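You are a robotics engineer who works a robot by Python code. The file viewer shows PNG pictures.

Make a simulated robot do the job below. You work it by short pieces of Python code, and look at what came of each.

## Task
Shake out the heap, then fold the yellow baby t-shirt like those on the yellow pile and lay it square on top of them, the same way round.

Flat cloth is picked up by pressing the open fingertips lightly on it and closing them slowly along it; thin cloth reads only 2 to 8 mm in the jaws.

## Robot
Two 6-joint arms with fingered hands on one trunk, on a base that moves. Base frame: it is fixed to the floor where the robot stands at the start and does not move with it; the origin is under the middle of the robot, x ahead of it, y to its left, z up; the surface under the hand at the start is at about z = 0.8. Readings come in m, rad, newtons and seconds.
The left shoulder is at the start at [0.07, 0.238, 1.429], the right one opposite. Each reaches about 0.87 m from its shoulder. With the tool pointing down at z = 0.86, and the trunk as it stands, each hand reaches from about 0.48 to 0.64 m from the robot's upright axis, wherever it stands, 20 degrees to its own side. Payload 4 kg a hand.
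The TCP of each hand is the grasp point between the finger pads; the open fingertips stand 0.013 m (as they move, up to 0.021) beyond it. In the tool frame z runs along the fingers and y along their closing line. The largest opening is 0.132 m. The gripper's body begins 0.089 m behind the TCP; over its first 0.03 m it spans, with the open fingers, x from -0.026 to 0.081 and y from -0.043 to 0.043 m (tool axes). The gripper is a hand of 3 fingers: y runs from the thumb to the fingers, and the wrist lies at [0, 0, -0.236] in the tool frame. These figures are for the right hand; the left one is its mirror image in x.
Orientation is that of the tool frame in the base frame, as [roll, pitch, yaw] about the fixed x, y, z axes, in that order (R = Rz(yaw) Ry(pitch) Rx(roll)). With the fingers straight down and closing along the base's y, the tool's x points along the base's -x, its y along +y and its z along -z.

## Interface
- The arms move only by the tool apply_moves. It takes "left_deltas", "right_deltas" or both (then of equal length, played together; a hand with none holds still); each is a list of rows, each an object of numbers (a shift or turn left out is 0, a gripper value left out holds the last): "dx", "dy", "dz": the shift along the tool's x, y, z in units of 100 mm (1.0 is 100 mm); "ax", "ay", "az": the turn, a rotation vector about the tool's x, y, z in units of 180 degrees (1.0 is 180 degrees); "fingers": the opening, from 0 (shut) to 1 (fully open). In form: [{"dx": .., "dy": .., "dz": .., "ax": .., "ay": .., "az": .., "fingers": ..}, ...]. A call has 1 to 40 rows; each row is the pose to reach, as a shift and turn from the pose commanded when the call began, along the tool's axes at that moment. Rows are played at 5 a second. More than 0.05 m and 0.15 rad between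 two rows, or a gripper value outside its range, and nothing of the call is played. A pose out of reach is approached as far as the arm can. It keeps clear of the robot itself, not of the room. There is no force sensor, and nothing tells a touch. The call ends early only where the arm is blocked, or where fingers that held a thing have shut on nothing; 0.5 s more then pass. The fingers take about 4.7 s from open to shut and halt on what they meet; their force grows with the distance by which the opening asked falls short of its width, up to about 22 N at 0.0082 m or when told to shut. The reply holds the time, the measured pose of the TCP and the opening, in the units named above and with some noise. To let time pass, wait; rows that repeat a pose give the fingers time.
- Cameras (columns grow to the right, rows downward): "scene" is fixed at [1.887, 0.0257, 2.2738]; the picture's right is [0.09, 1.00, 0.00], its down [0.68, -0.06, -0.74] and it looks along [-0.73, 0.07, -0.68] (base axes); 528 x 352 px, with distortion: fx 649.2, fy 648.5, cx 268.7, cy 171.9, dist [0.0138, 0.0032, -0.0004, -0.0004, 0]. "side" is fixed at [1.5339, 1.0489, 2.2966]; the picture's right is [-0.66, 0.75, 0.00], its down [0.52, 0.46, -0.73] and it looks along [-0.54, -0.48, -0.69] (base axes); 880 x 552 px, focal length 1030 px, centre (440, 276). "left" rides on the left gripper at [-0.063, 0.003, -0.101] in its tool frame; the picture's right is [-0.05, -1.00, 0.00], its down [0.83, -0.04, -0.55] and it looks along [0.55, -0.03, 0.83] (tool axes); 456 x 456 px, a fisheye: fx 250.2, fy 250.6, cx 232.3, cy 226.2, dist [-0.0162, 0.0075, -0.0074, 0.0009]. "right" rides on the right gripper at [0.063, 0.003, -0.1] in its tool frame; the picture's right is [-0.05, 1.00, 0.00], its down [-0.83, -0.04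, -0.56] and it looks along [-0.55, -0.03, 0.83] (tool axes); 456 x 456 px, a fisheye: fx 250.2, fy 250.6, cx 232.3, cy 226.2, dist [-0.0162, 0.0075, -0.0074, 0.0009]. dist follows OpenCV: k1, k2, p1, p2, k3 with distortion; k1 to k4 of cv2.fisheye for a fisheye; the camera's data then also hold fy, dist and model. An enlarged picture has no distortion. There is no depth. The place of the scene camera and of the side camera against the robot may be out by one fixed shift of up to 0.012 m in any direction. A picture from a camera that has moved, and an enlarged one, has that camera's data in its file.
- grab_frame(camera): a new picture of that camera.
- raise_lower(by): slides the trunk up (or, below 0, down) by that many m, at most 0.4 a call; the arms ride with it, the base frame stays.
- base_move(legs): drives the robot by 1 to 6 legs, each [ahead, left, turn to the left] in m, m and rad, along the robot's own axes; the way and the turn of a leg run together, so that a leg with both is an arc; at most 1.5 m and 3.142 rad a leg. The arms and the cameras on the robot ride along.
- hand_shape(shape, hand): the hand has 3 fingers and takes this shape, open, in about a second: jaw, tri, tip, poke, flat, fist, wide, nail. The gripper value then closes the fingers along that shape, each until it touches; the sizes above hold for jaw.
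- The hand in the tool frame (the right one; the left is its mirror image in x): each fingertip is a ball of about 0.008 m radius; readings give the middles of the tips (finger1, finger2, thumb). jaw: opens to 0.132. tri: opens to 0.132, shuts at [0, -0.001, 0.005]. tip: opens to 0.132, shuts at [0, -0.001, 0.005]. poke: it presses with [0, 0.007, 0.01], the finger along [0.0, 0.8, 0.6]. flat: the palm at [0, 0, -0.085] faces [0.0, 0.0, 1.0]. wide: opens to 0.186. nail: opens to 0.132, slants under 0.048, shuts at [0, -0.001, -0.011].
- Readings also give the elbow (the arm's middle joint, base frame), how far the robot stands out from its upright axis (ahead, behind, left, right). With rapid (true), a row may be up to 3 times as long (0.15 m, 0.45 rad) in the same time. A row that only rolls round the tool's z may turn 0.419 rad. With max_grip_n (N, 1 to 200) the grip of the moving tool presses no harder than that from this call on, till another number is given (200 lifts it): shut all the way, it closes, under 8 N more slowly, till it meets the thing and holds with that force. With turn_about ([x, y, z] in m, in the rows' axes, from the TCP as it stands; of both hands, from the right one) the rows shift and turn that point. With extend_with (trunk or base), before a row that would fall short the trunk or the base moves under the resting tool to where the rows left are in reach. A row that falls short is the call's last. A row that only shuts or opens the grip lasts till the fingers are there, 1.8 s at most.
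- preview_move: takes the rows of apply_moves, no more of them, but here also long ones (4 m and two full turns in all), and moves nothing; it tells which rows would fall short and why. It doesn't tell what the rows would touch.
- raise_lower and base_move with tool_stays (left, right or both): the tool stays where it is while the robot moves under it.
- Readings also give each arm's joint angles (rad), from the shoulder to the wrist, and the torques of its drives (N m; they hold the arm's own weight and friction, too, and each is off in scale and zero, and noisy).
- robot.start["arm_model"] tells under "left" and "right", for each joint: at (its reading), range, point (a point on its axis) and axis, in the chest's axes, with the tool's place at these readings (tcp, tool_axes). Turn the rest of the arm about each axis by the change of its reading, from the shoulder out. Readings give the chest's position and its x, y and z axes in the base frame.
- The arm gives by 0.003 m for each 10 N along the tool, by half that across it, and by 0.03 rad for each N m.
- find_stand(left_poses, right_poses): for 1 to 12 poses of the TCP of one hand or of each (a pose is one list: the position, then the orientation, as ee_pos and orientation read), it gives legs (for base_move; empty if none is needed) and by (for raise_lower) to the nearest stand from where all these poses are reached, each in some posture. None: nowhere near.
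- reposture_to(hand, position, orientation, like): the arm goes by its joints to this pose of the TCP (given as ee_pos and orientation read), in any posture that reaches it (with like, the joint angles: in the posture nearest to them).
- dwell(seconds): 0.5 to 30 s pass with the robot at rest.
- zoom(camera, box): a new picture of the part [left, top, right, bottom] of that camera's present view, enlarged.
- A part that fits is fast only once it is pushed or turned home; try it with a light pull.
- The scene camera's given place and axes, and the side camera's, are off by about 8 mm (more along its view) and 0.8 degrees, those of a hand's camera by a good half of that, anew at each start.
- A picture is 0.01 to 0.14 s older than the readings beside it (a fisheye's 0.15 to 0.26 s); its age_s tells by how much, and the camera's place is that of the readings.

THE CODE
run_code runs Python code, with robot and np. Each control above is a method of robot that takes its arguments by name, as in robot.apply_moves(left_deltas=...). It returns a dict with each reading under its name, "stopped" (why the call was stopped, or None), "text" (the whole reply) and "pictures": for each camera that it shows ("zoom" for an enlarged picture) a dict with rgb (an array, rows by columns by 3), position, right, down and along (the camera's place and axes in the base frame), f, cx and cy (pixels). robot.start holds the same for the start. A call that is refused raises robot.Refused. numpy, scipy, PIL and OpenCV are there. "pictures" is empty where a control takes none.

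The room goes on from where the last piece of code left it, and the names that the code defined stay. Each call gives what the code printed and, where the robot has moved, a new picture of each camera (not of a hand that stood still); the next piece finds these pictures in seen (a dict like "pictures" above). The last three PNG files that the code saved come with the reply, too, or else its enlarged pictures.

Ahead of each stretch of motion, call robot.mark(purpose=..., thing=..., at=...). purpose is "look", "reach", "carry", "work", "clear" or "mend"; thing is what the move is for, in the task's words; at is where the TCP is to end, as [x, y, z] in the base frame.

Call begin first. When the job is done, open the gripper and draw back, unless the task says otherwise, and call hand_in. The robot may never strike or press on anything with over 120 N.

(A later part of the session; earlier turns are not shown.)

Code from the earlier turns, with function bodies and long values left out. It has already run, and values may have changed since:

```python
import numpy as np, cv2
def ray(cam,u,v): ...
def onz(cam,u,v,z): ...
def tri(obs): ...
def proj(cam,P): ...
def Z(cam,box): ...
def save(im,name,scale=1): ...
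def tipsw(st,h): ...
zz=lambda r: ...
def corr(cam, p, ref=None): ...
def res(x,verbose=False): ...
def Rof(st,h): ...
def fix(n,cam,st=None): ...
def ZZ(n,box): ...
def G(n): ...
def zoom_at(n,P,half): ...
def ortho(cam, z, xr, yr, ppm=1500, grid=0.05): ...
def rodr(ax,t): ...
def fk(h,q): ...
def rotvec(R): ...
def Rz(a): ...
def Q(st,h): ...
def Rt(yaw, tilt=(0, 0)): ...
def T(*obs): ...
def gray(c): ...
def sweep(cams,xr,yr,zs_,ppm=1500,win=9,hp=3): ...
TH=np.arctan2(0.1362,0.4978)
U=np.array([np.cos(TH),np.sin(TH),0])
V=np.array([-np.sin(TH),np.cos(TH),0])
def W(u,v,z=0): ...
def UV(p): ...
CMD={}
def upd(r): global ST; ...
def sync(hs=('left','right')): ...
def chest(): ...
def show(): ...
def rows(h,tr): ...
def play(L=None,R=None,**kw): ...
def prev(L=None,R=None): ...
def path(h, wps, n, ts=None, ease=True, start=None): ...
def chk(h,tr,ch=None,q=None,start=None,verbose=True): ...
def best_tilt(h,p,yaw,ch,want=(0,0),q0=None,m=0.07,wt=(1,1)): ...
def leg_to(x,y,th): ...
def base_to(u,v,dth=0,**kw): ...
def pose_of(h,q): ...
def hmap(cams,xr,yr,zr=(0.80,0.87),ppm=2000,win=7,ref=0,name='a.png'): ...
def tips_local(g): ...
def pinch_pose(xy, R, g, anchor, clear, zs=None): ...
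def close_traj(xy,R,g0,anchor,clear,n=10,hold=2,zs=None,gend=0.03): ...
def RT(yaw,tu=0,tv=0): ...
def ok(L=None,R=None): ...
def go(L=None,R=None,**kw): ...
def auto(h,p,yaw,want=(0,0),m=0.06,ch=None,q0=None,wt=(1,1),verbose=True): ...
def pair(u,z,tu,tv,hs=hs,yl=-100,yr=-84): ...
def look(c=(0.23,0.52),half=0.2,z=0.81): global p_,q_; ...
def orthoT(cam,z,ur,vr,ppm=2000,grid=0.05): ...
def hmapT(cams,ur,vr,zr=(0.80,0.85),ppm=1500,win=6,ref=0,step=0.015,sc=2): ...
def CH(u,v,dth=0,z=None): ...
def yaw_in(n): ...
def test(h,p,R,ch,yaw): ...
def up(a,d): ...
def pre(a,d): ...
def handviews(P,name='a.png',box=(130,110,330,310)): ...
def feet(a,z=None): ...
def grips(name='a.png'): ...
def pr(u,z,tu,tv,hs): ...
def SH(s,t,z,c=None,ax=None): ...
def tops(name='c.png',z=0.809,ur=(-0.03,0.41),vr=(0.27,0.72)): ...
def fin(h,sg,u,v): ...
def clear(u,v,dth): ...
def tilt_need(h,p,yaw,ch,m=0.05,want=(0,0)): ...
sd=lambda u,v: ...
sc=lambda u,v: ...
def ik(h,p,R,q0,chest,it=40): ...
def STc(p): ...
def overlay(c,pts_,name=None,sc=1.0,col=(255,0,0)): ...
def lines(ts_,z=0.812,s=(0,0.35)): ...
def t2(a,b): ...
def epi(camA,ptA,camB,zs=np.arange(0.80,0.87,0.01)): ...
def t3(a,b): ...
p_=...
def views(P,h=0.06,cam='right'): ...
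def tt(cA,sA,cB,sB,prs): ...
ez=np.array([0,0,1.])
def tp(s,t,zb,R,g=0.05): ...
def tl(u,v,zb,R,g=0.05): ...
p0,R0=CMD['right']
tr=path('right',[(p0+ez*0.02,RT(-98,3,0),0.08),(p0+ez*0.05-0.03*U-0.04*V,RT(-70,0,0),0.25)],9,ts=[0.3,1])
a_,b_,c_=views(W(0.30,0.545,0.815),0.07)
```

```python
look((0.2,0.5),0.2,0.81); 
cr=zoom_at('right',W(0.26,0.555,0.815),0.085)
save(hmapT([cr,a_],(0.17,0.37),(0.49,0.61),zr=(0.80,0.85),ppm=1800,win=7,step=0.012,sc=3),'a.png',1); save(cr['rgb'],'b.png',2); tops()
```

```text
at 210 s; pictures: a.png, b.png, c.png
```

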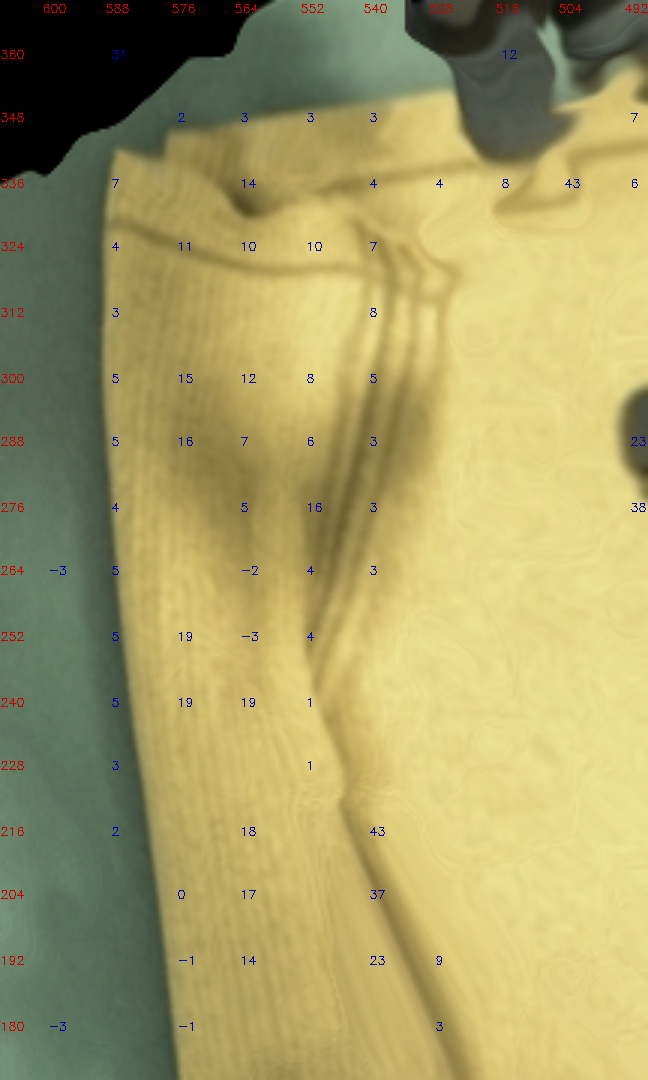

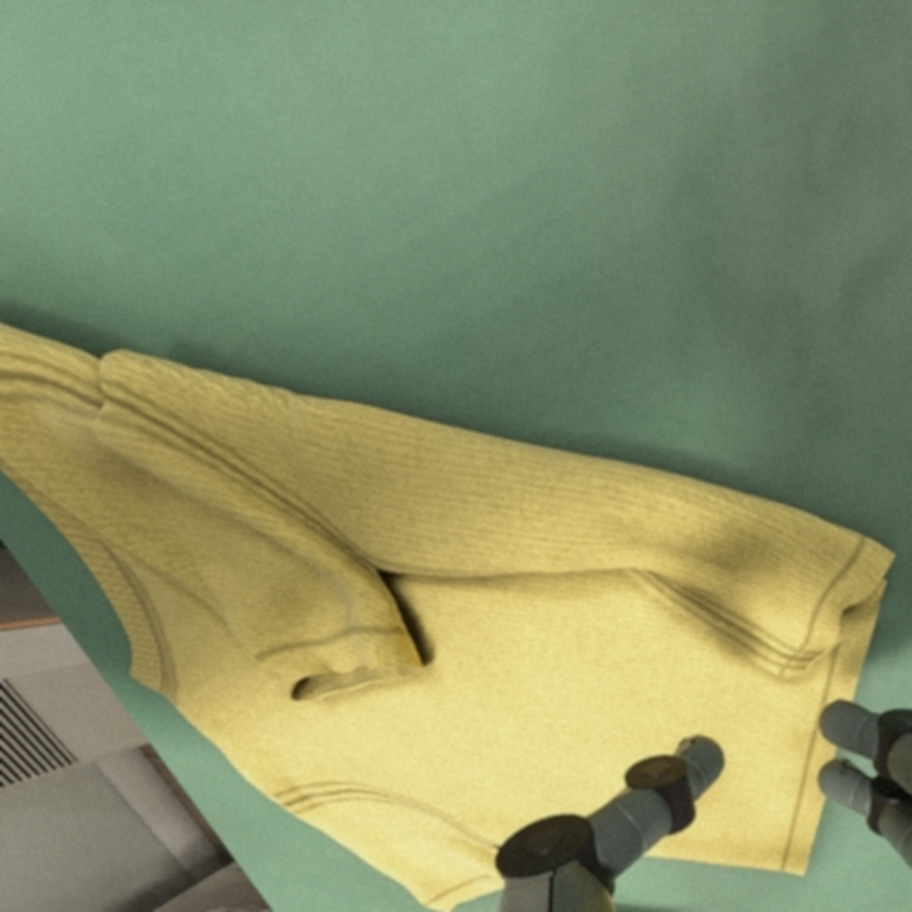

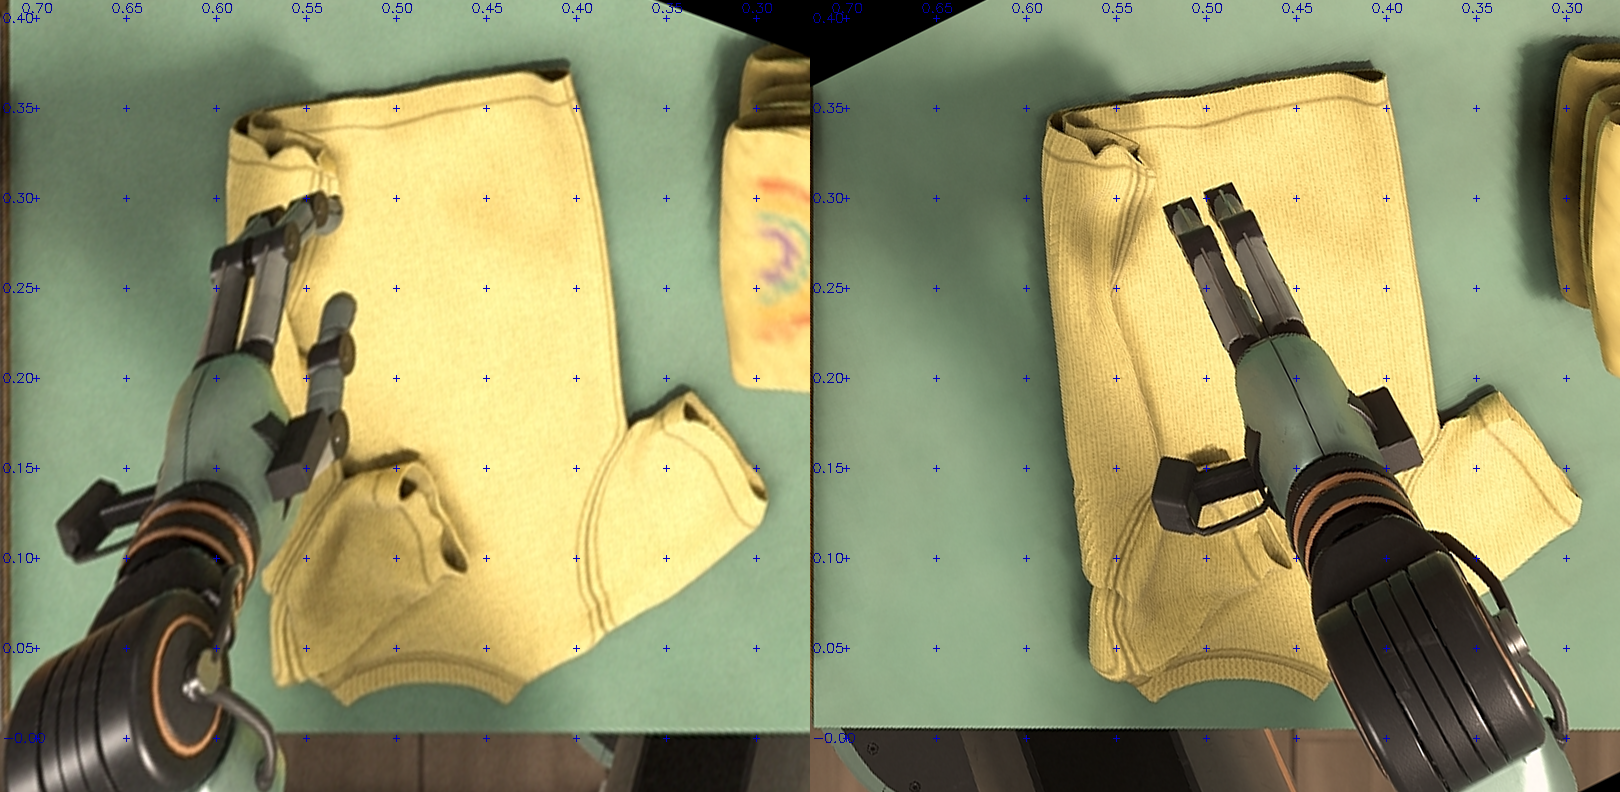

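```python
C0=(0.020,0.4835); AX=7.8
tdir=SH(0,1,0)-SH(0,0,0); sdir=SH(1,0,0)-SH(0,0,0)
PS=[(W(0.14,0.32,0.814),RT(-144,0,0),-144),(W(0.123,0.427,0.905),RT(-172,-18,-8),-172),(W(0.11,0.517,0.838),RT(-201,-16,-41),-201),(W(0.35,0.42,0.82),RT(-172,0,0),-172),(W(0.34,0.505,0.828),RT(-172,5,-35),-172),(W(0.06,0.44,0.826),RT(-200,-5,-8),-200)]
def testq(h,p,R,ch,yaw):
    y=yaw-(np.degrees(ch[3]-TH)); return test(h,p,R,ch,y)
for (u,v,h) in [(-0.3,0.35,-22),(-0.3,0.35,-28),(-0.3,0.45,-35),(-0.3,0.45,-40),(-0.28,0.25,-15),(-0.32,0.25,-12),(-0.28,0.3,-22),(-0.33,0.4,-30)]:
    ch=CH(u,v,h); print((u,v,h),round(clear(u,v,h),3),[(testq('left',p,R,ch,y)[1:]) for p,R,y in PS].__repr__().replace('np.float64',''))
sd=G('side'); 
for px in [(50,345),(170,220),(185,222),(280,130),(400,188),(455,205)]: print(px,np.round(UV(onz(sd,px[0],px[1],0.0)),2))
```

```text
(-0.3, 0.35, -22) 0.159 [((0.0), (-0.15)), ((0.0), (-0.17)), ((0.0001), (0.69)), ((0.0), (0.37)), ((0.0), (0.7)), ((0.0), (0.23))]
(-0.3, 0.35, -28) 0.162 [((0.0), (-0.03)), ((0.0001), (-0.03)), ((0.0), (0.58)), ((0.0), (0.41)), ((0.0), (0.8)), ((0.0001), (0.33))]
(-0.3, 0.45, -35) 0.144 [((0.0), (-0.11)), ((0.0), (-0.08)), ((0.0), (0.57)), ((0.0), (0.41)), ((0.0), (0.87)), ((0.0), (0.17))]
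(-0.3, 0.45, -40) 0.153 [((0.0), (-0.01)), ((0.0001), (0.04)), ((0.0), (0.37)), ((0.0), (0.4)), ((0.0002), (0.99)), ((0.0), (0.32))]
(-0.28, 0.25, -15) 0.09 [((0.0001), (-0.05)), ((0.0), (-0.13)), ((0.0), (0.55)), ((0.0), (0.4)), ((0.0), (0.62)), ((0.0002), (0.33))]
(-0.32, 0.25, -12) 0.122 [((0.0), (-0.06)), ((0.0), (-0.18)), ((0.0), (0.36)), ((0.0), (0.42)), ((0.0015), (0.15)), ((0.0), (0.23))]
(-0.28, 0.3, -22) 0.122 [((0.0002), (-0.06)), ((0.0001), (-0.07)), ((0.0), (0.65)), ((0.0), (0.39)), ((0.0), (0.72)), ((0.0001), (0.35))]
(-0.33, 0.4, -30) 0.129 [((0.0), (-0.04)), ((0.0), (-0.09)), ((0.0), (0.73)), ((0.0), (0.47)), ((0.0), (0.79)), ((0.0), (0.26))]
(50, 345) [ 0.02 -0.91  0.  ]
(170, 220) [-0.62 -0.95  0.  ]
(185, 222) [-0.63 -0.9   0.  ]
(280, 130) [-1.23 -0.9   0.  ]
(400, 188) [-1.12 -0.32  0.  ]
(455, 205) [-1.13 -0.1   0.  ]
at 210 s; pictures: none, as the robot has not moved
```

```python
stn=(-0.325,0.40,-36); ch=CH(*stn)
print(round(clear(*stn),3),[(testq('left',p,R,ch,y)[1:]) for p,R,y in PS].__repr__().replace('np.float64',''))
def rel_pose(p,R,chN):
    # pose that the hand must have now so that, riding with the base, it ends at p,R
    c=chest(); d=c[3]-chN[3]; Rz_=Rz(d)
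    return Rz_@(np.array(p)-np.array([chN[0],chN[1],0]))+np.array([c[0],c[1],0]), Rz_@R
print(chest(),ch)
pl,Rl=rel_pose(W(0.135,0.325,0.90),RT(-144,-3,-6),ch)
print(testq('left',W(0.135,0.325,0.90),RT(-144,-3,-6),ch,-144), np.round(UV(pl),3))
pr=W(0.15,0.42,0.97); Rr=auto('right',pr,-50,want=(8,12),m=0.12)
L=path('left',[(pl,Rl,0.22)],15); R=path('right',[(pr,Rr,0.25)],15)
print(ok(L,R))
```

```text
0.131 [((0.0), (0.08)), ((0.0001), (0.07)), ((0.0), (0.47)), ((0.0), (0.44)), ((0.0002), (0.92)), ((0.0001), (0.37))]
(0.0091, -0.0089, 1.3403, 0.843) (np.float64(0.0379599002909146), np.float64(-0.05854934621667662), 1.3403, np.float64(-0.3612507656171706))
(array([ 0.06,  0.  ,  1.97,  0.13, -2.  , -0.26]), np.float64(0.0), np.float64(0.0)) [-0.105  0.858  0.9  ]
right [0.15 0.42 0.97] yaw -50 tilt uv [-3. 11.] [-0.    0.64  2.14  0.9  -1.89  0.31] 0.0 0.12
left n 15 step 0.006 rot 0.131 dq 0.11 margin 0.00 (14, 4) err 0.0002 bad [] q [ 0.06  0.    1.97  0.13 -2.   -0.26]
right n 15 step 0.018 rot 0.035 dq 0.09 margin 0.03 (9, 4) err 0.0001 bad [] q [-0.    0.63  2.15  0.89 -1.9   0.31]
True
at 210 s; pictures: scene, side
```

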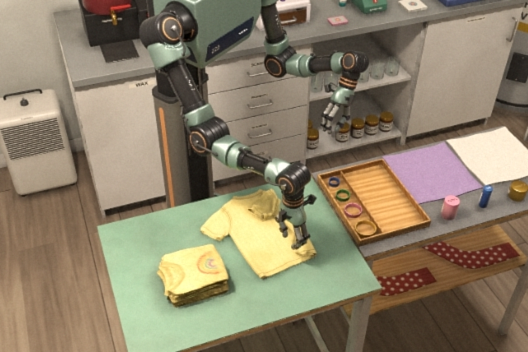

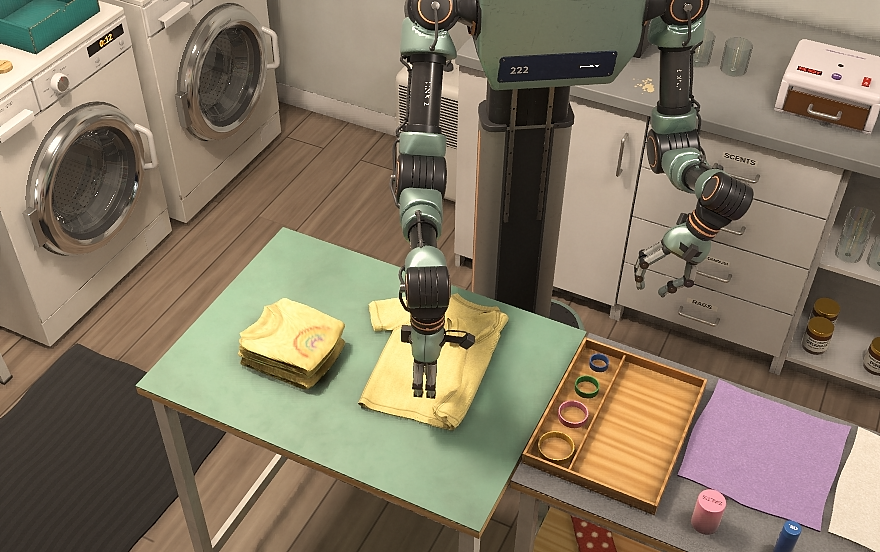

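```python
pl,Rl=rel_pose(W(0.135,0.325,0.90),RT(-144,2,-9),ch)
L=path('left',[(pl,Rl,0.22)],15); R=path('right',[(pr,RT(-50,3,14),0.25)],15)
robot.mark(purpose='reach',thing='right sleeve of the yellow t-shirt',at=W(0.14,0.32,0.812).tolist())
if go(L,R):
    r=base_to(*stn); print(r.get('stopped')); show()
look((0.16,0.42),0.2,0.81); tops(vr=(0.2,0.65))
```

```text
left n 15 step 0.006 rot 0.129 dq 0.11 margin 0.05 (0, 4) err 0.0002 bad [] q [-0.02 -0.01  2.04  0.11 -1.91 -0.27]
right n 15 step 0.018 rot 0.037 dq 0.10 margin 0.10 (8, 4) err 0.0001 bad [] q [-0.1   0.72  2.24  0.87 -1.73  0.36]
left [0.1284 0.4419 0.8994] uv [-0.1057  0.8588  0.8994] err mm [-1.   0.5 -0.6] rot 0.1 w 0.0296 q [-0.02 -0.01  2.05  0.11 -1.91 -0.27]
right [0.49   0.0868 0.9698] uv [0.1494 0.4209 0.9698] err mm [-0.8  0.7 -0.2] rot 0.3 w 0.0332 q [-0.11  0.73  2.25  0.87 -1.72  0.36]
t 214.2 base [0.0048, -0.0094, 0.843] [-0.344   0.4562] chest z 1.3403
None
left [ 0.5048 -0.0054  0.9   ] uv [0.1393 0.3281 0.9   ] err mm [0. 0. 0.] rot 0.0 w 0.0296 q [-0.02 -0.01  2.06  0.1  -1.91 -0.28]
right [ 0.3097 -0.4733  0.9703] uv [-0.1723 -0.0718  0.9703] err mm [0. 0. 0.] rot 0.0 w 0.0332 q [-0.11  0.73  2.25  0.87 -1.72  0.37]
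t 217.7 base [0.0404, -0.0579, -0.345] [-0.3225  0.4   ] chest z 1.3403
at 218 s; pictures: scene, right, left, side, a.png, b.png, c.png
```

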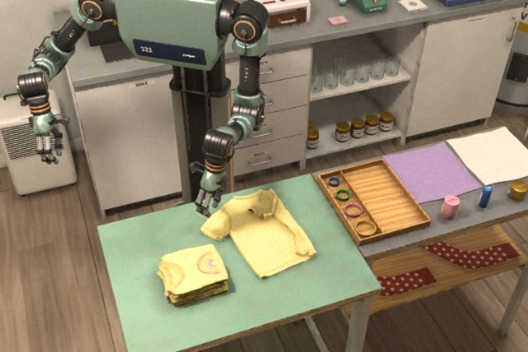

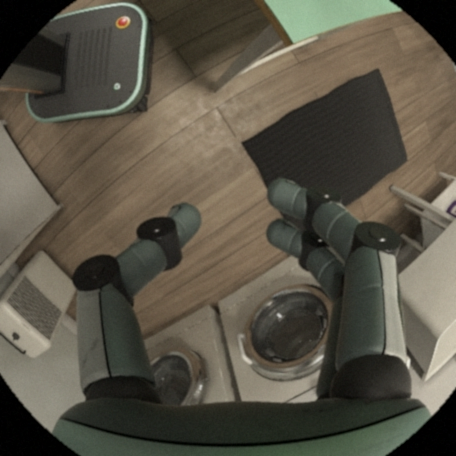

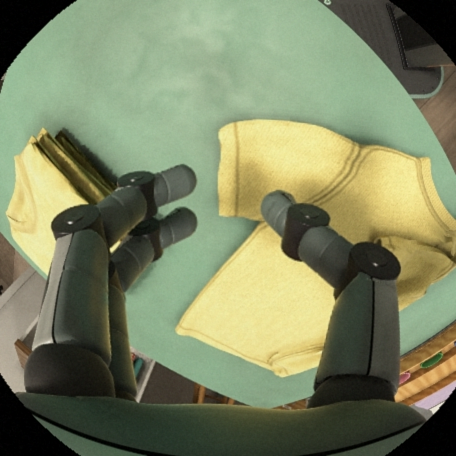

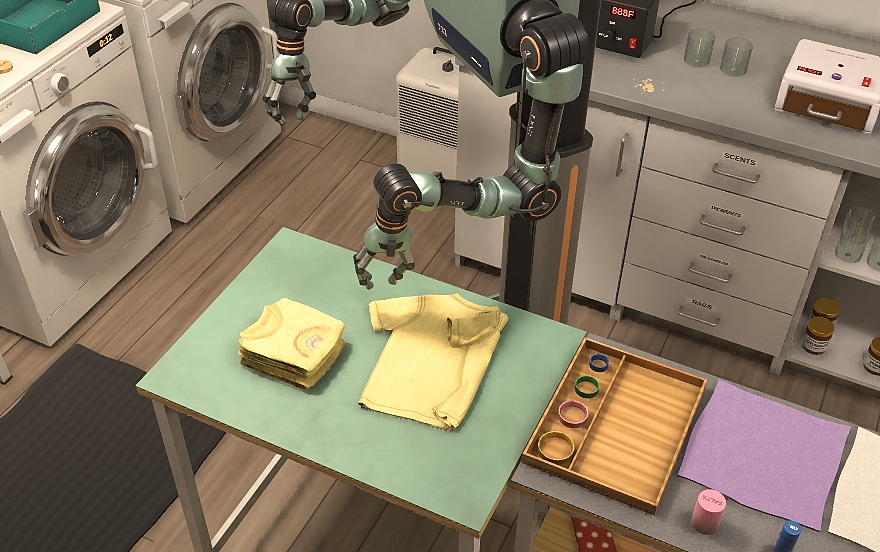

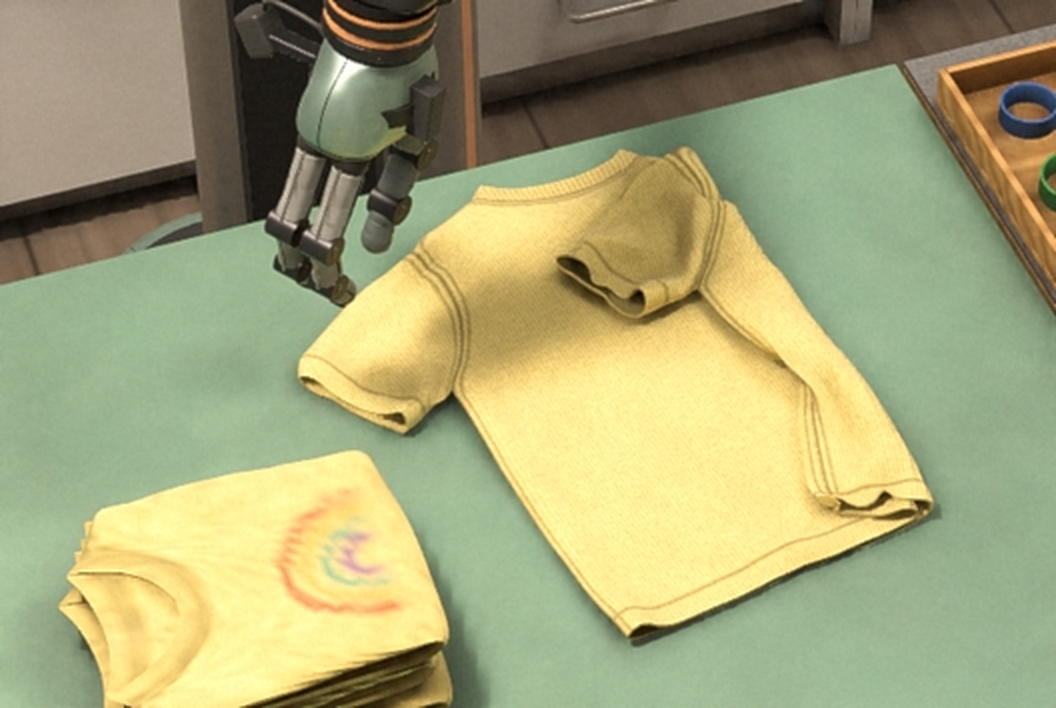

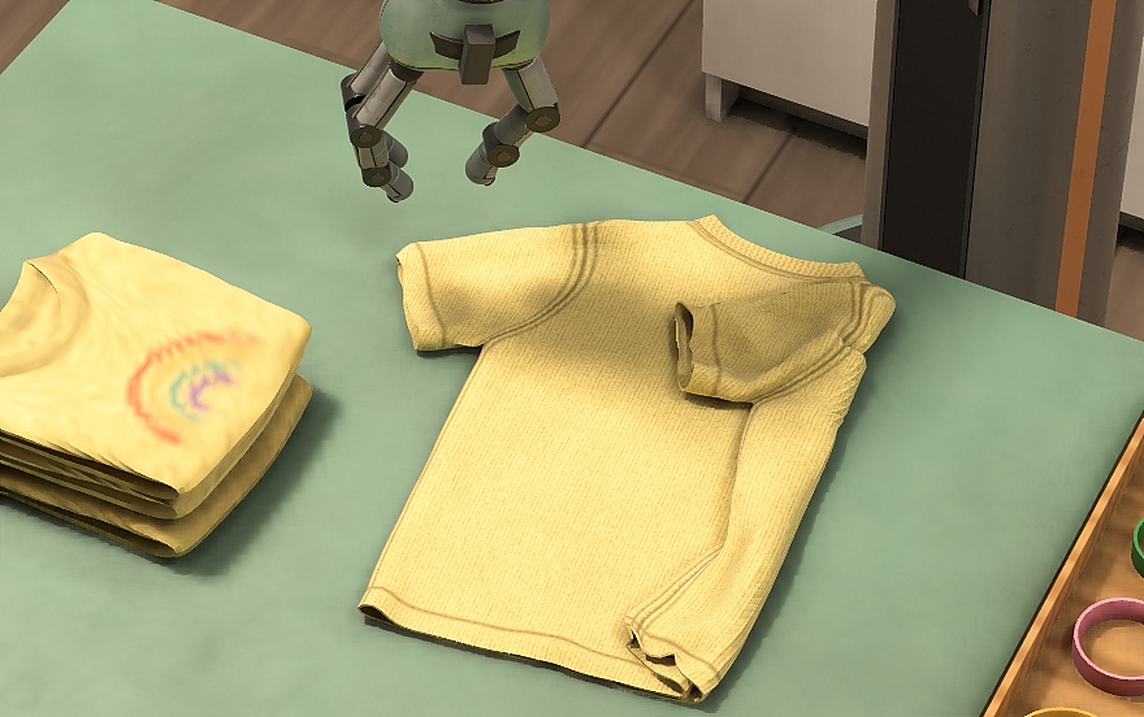

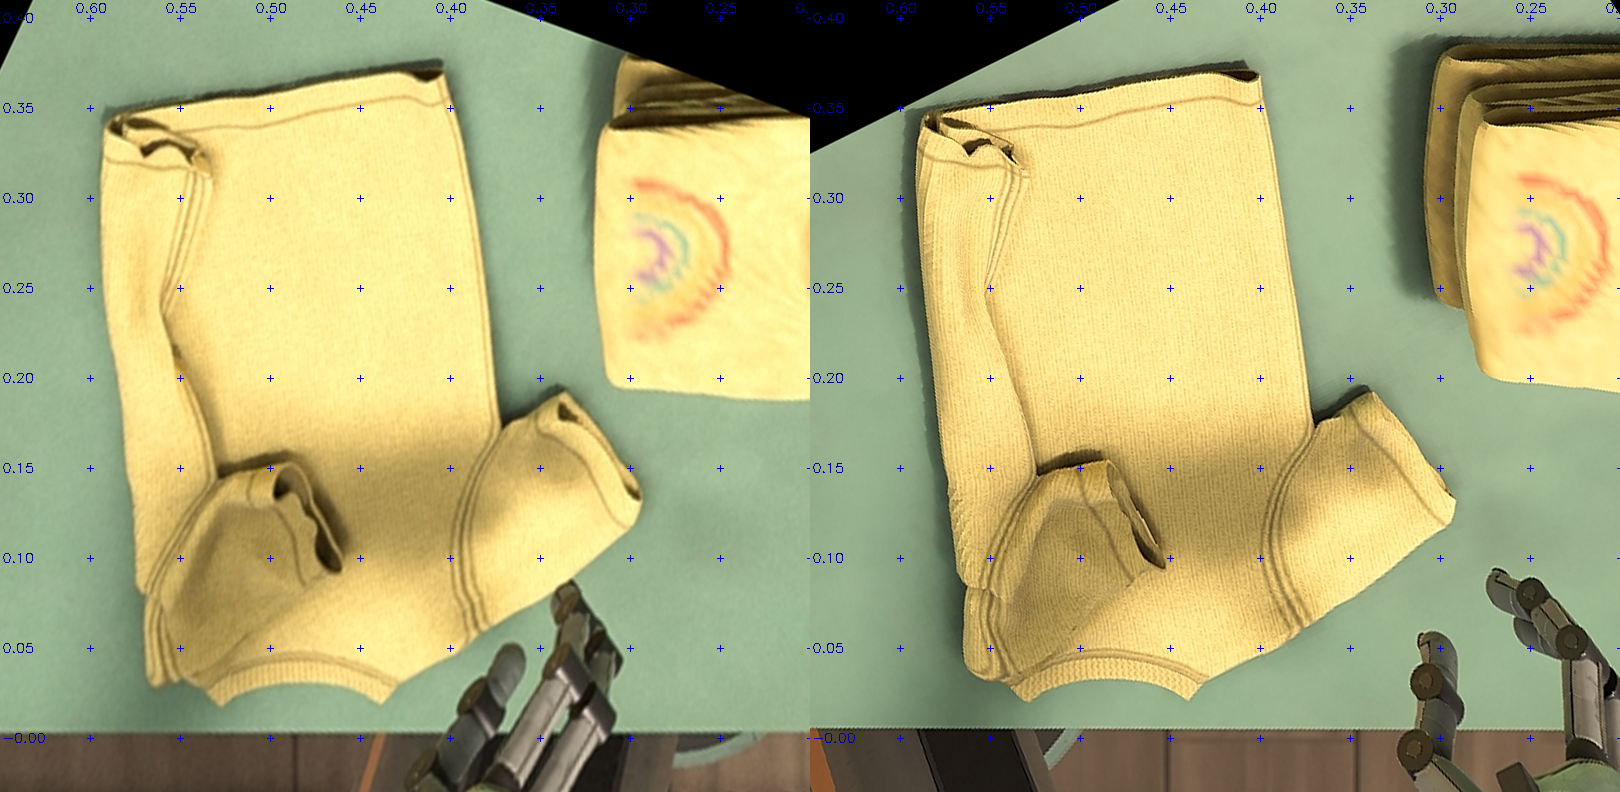

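```python
cl=zoom_at('left',W(0.14,0.33,0.81),0.07)
save(np.hstack([orthoT(c,0.808,(0.06,0.22),(0.26,0.40),3500,0.02) for c in (cl,p_,q_)]),'a.png')
```

```text
at 218 s; pictures: a.png
```

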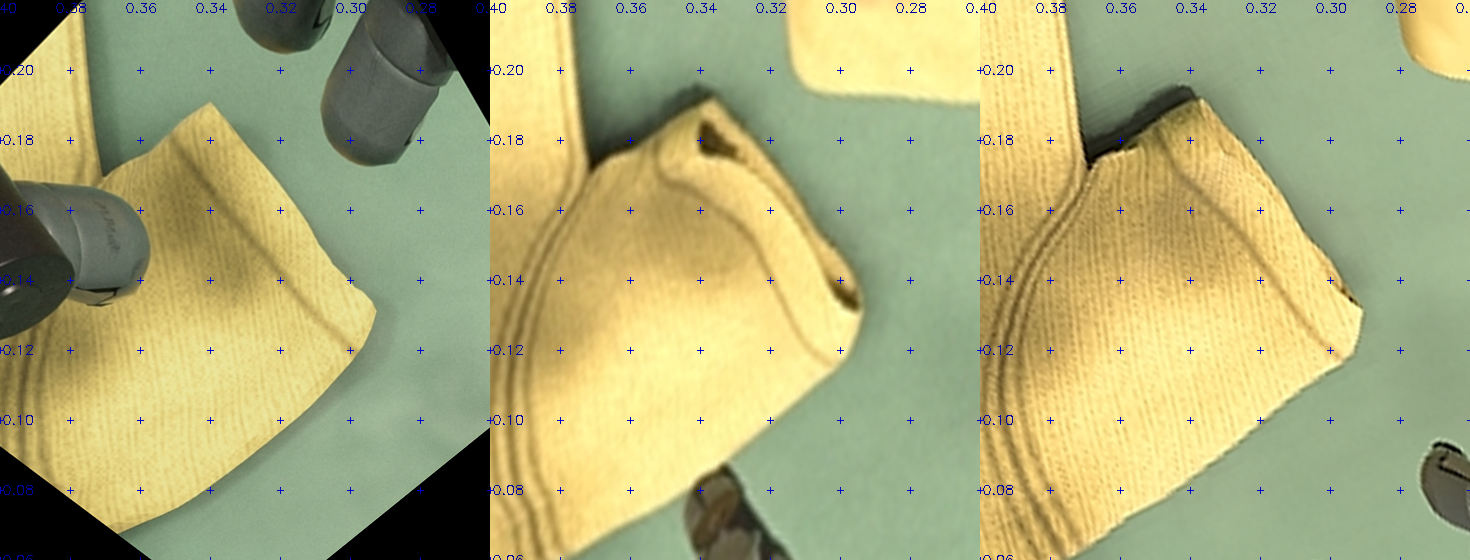

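```python
Rp=RT(-143,0,0); xy=W(0.130,0.332)[:2]; g0=0.22
a0=pinch_pose(xy,Rp,g0,'t',-0.005)
print(np.round([UV(a0[0]+Rp@x) for x in tips_local(g0)],4))
tr=path('left',[(a0[0]+ez*0.03,RT(-143,0,-2),g0),a0],9,ts=[0.6,1])+close_traj(xy,Rp,g0,'t',-0.005)
go(L=tr)
a_,b_,c_=views(W(0.14,0.33,0.815),0.055,'left')
```

```text
[[0.1673 0.3025 0.8065]
 [0.1481 0.288  0.8065]
 [0.13   0.332  0.8073]]
left n 21 step 0.013 rot 0.030 dq 0.06 margin 0.05 (8, 1) err 0.0002 bad [] q [ 0.02 -0.11  1.73 -0.11 -1.74 -0.33]
left [ 0.5044 -0.0115  0.8129] uv [0.1373 0.3223 0.8129] err mm [ 0.9 -0.7  1.4] rot 0.3 w 0.0056 q [ 0.01 -0.11  1.74 -0.11 -1.75 -0.33]
right [ 0.3099 -0.4737  0.9701] uv [-0.1723 -0.0722  0.9701] err mm [ 0.2 -0.4 -0.2] rot 0.0 w 0.0332 q [-0.11  0.73  2.25  0.87 -1.72  0.37]
t 222.2 base [0.0404, -0.0579, -0.345] [-0.3225  0.4   ] chest z 1.3404
at 222 s; pictures: scene, left, side, a.png, b.png, c.png
```

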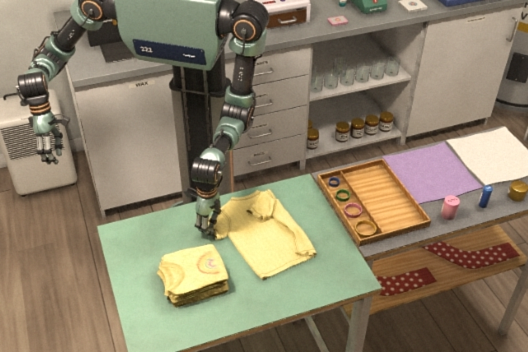

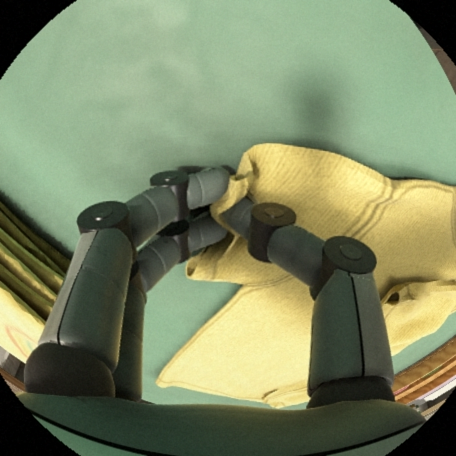

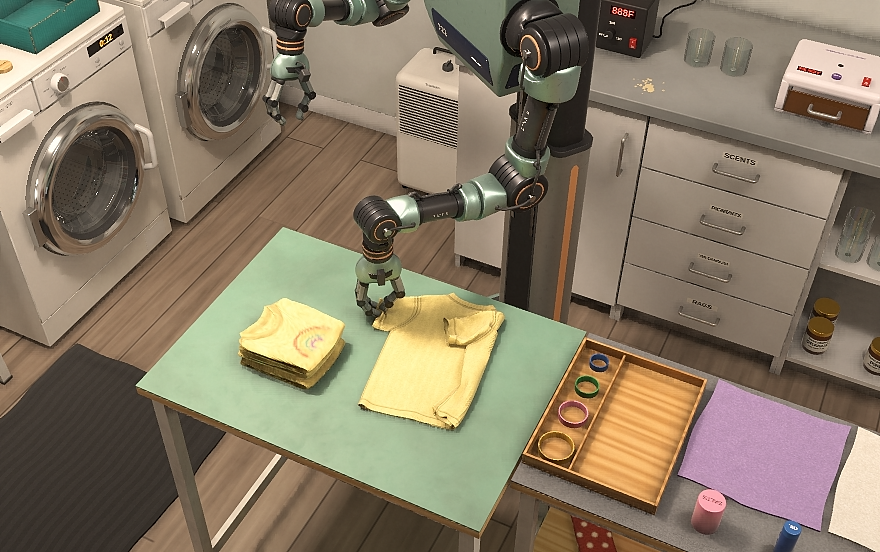

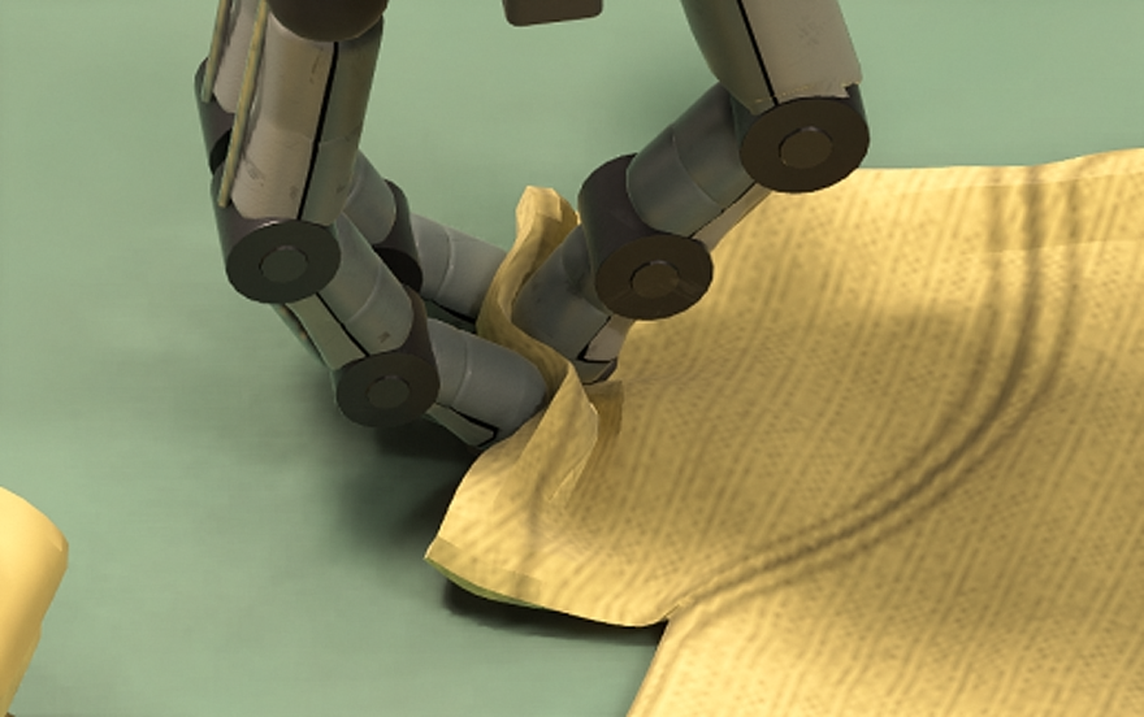

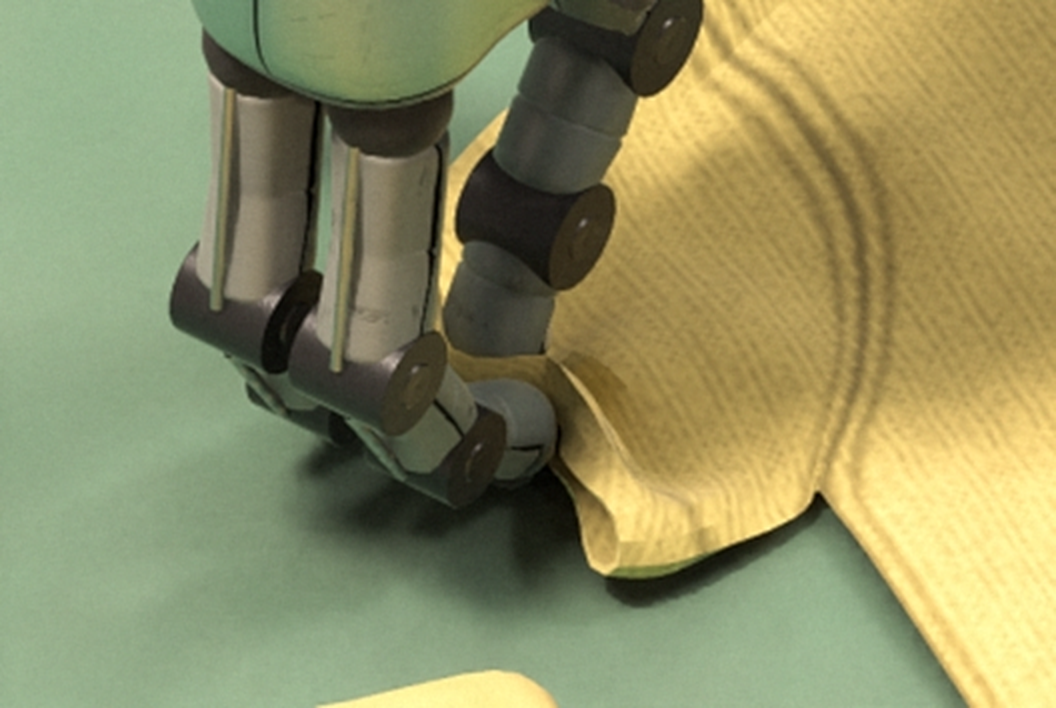

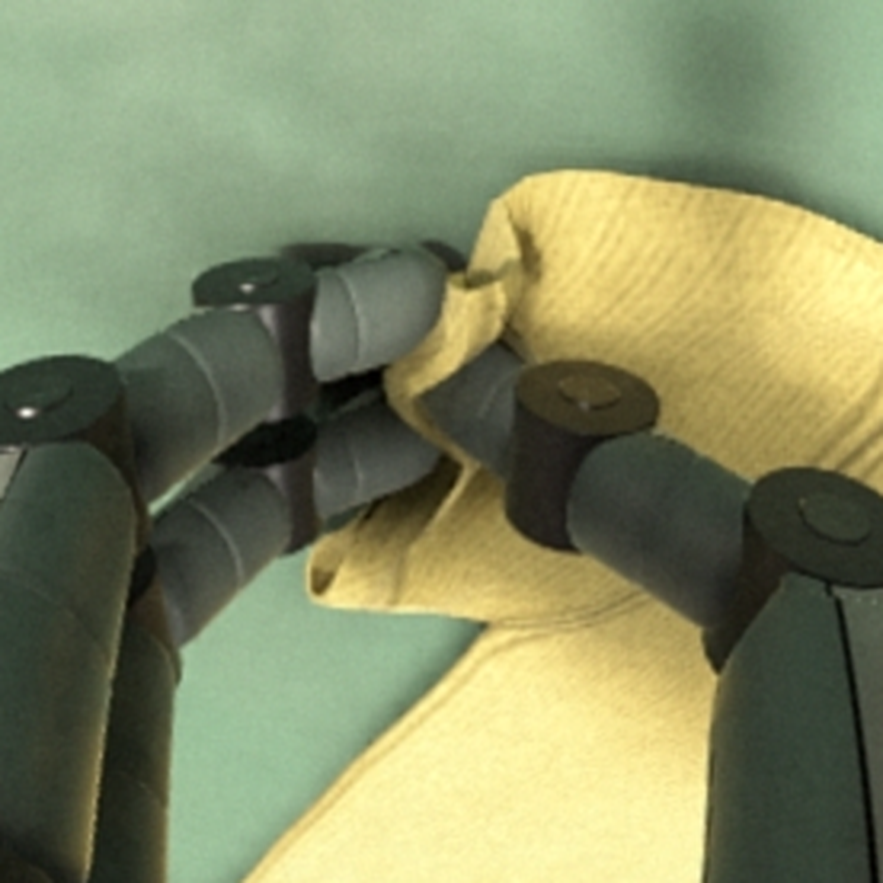

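```python
print(STc(CMD['left'][0]))
wp=[(SH(0.094,-0.155,0.852),RT(-150,-3,-2),None),(SH(0.092,-0.118,0.886),RT(-162,-10,-6),None),(SH(0.091,-0.07,0.902),RT(-174,-16,-14),None)]
tr=path('left',wp,13)
robot.mark(purpose='work',thing='right side and sleeve of the yellow t-shirt',at=SH(0.092,0.02,0.838).tolist())
go(L=tr)
look((0.19,0.45),0.2,0.82); tops(vr=(0.2,0.65))
```

```text
[ 0.0938 -0.1746  0.8115]
left n 13 step 0.016 rot 0.075 dq 0.15 margin 0.01 (7, 4) err 0.0001 bad [] q [-0.15  0.63  2.01  1.02 -1.75 -0.52]
left [0.4604 0.0847 0.9015] uv [0.1203 0.4267 0.9015] err mm [ 0.5  0.3 -0.5] rot 0.1 w 0.0044 q [-0.17  0.65  2.03  1.03 -1.74 -0.51]
right [ 0.3104 -0.4731  0.9702] uv [-0.1716 -0.0718  0.9702] err mm [ 0.7  0.2 -0.1] rot 0.0 w 0.0332 q [-0.11  0.73  2.24  0.87 -1.72  0.36]
t 225.4 base [0.0404, -0.058, -0.345] [-0.3225  0.3999] chest z 1.3403
at 226 s; pictures: scene, left, side, a.png, b.png, c.png
```

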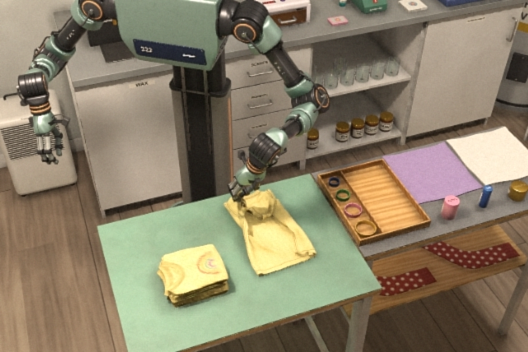

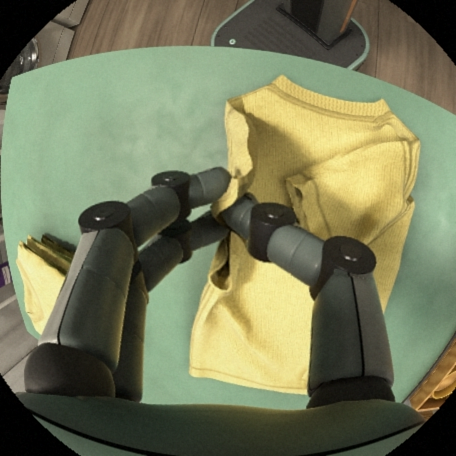

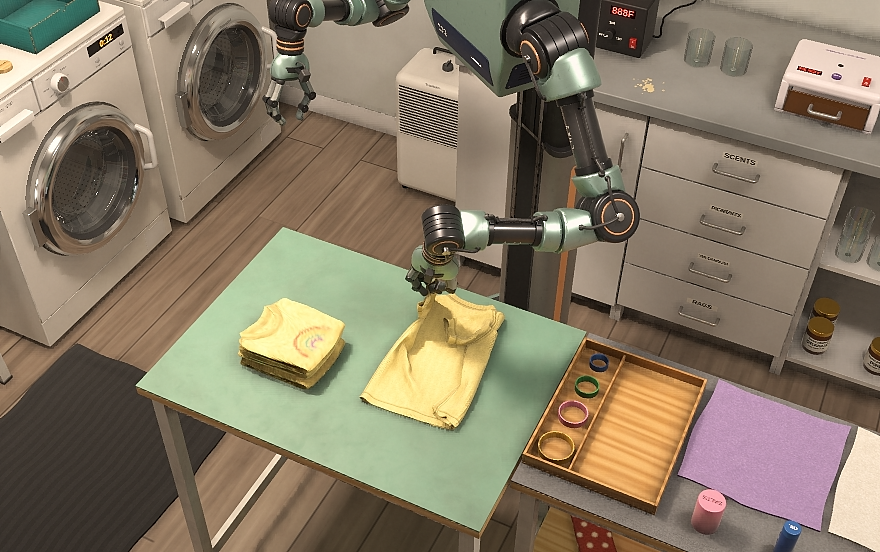

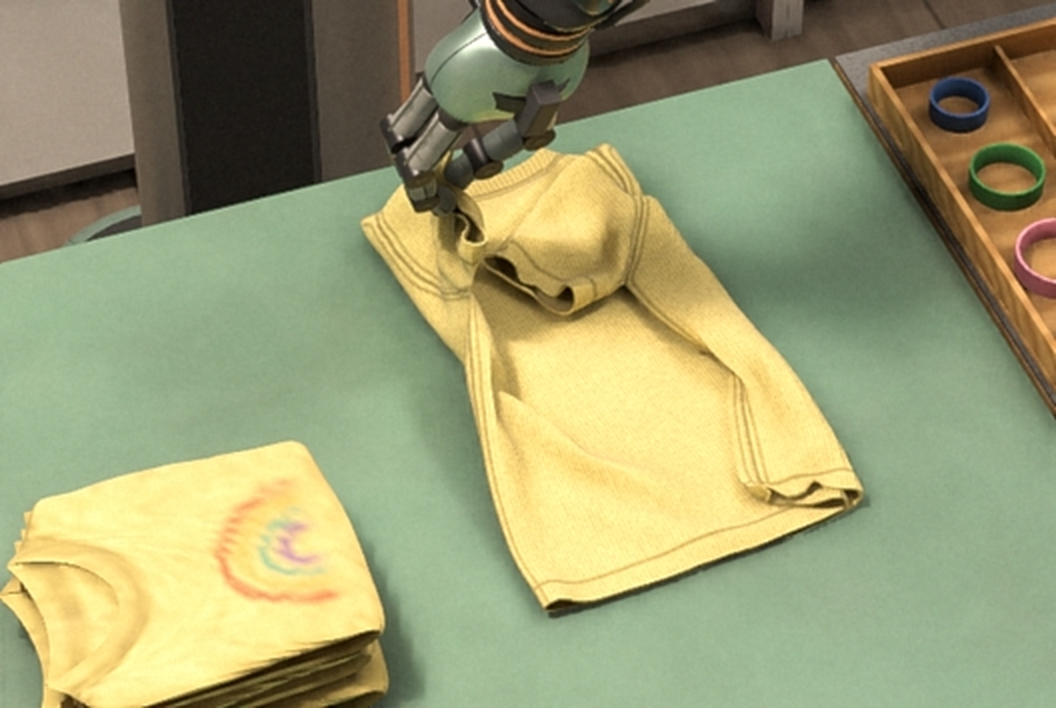

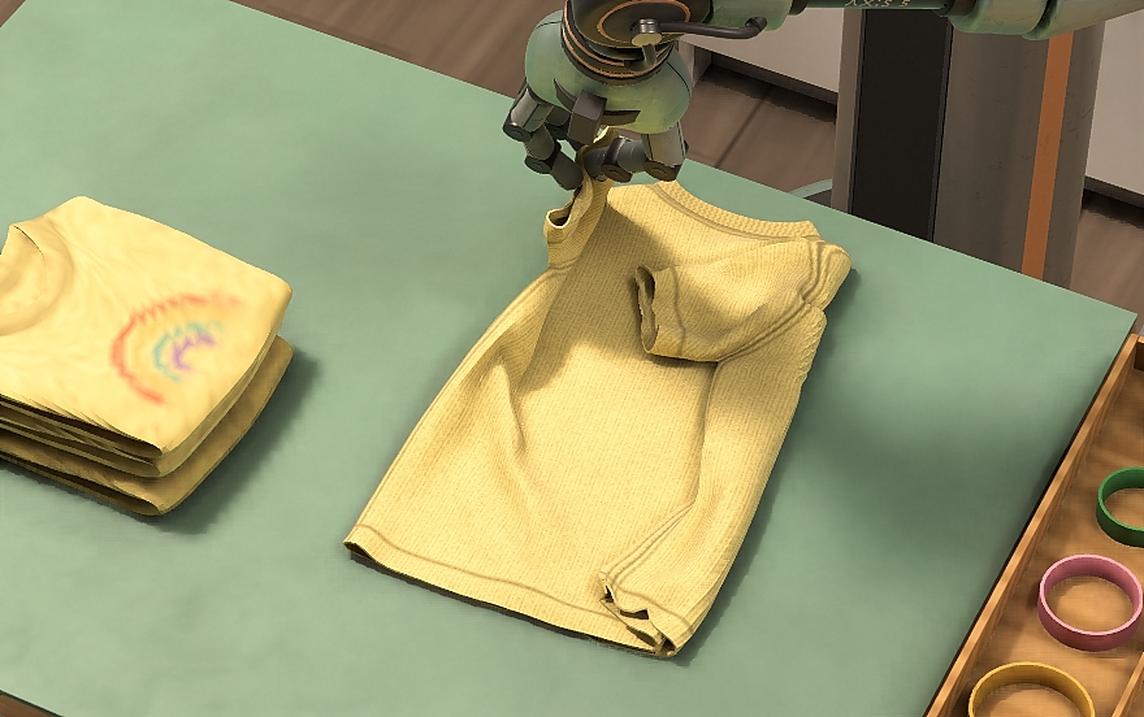

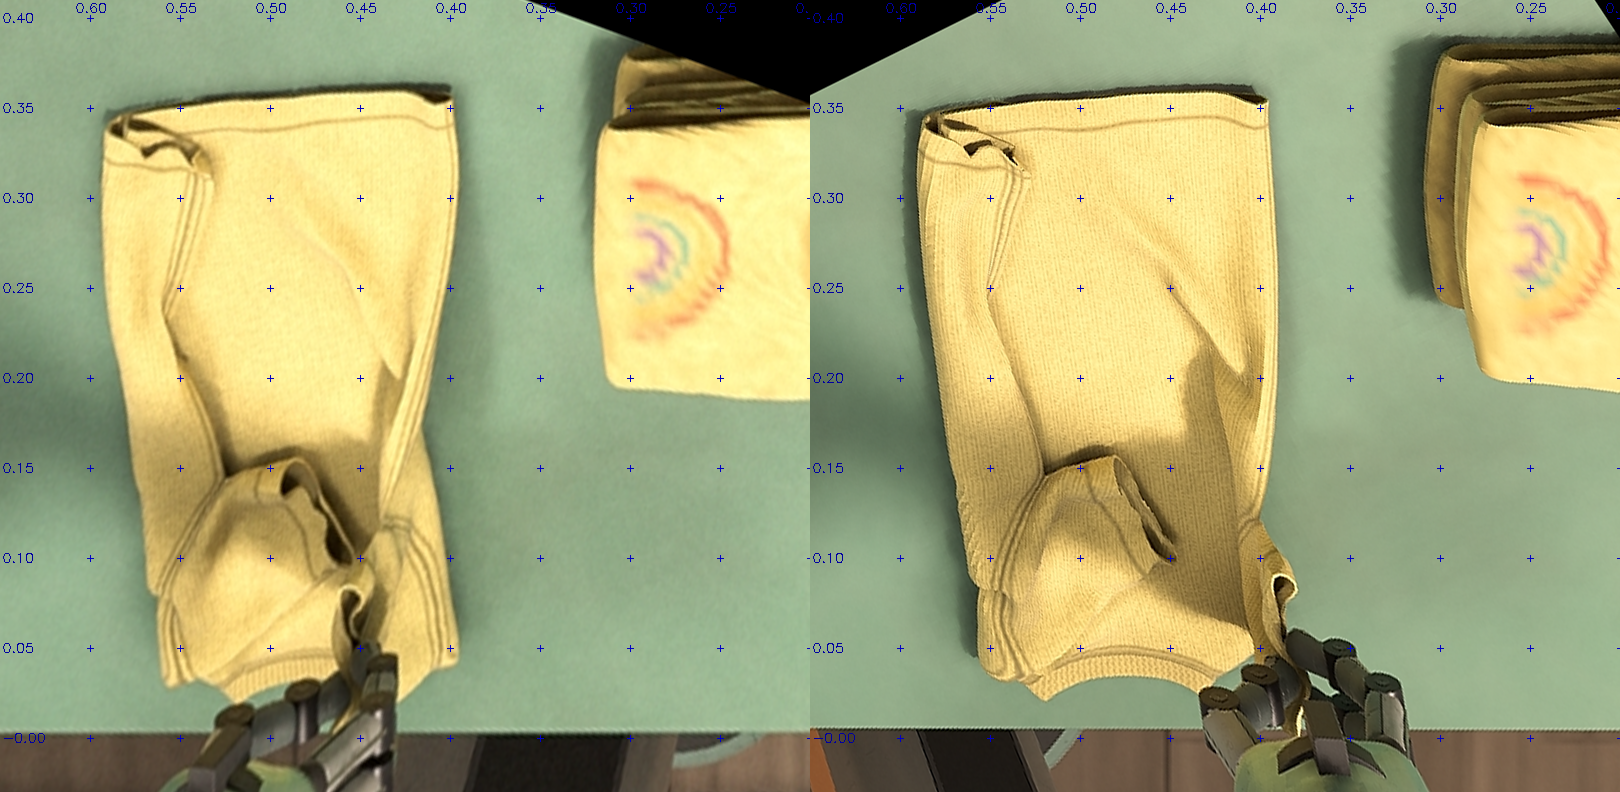

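```python
wp=[(SH(0.091,-0.030,0.890),RT(-184,-17,-25),None),(SH(0.090,0.002,0.864),RT(-194,-17,-35),None),(SH(0.089,0.015,0.842),RT(-200,-16,-41),None)]
tr=path('left',wp,12)
go(L=tr)
look((0.19,0.47),0.2,0.82); cl=G('left'); save(cl['rgb'],'c.png',1.9)
```

```text
left n 12 step 0.014 rot 0.084 dq 0.19 margin 0.33 (0, 4) err 0.0001 bad [] q [-0.68  1.07  1.73  1.93 -0.89 -1.74]
left [0.4261 0.1614 0.8413] uv [0.1074 0.5097 0.8413] err mm [ 1.4 -0.4 -0.7] rot 0.1 w 0.0044 q [-0.69  1.08  1.74  1.94 -0.87 -1.74]
right [ 0.3104 -0.4726  0.9704] uv [-0.1715 -0.0713  0.9704] err mm [0.7 0.7 0.1] rot 0.1 w 0.0332 q [-0.11  0.73  2.24  0.87 -1.72  0.36]
t 229.0 base [0.0404, -0.0579, -0.345] [-0.3225  0.4   ] chest z 1.3403
at 229 s; pictures: scene, left, side, a.png, b.png, c.png
```

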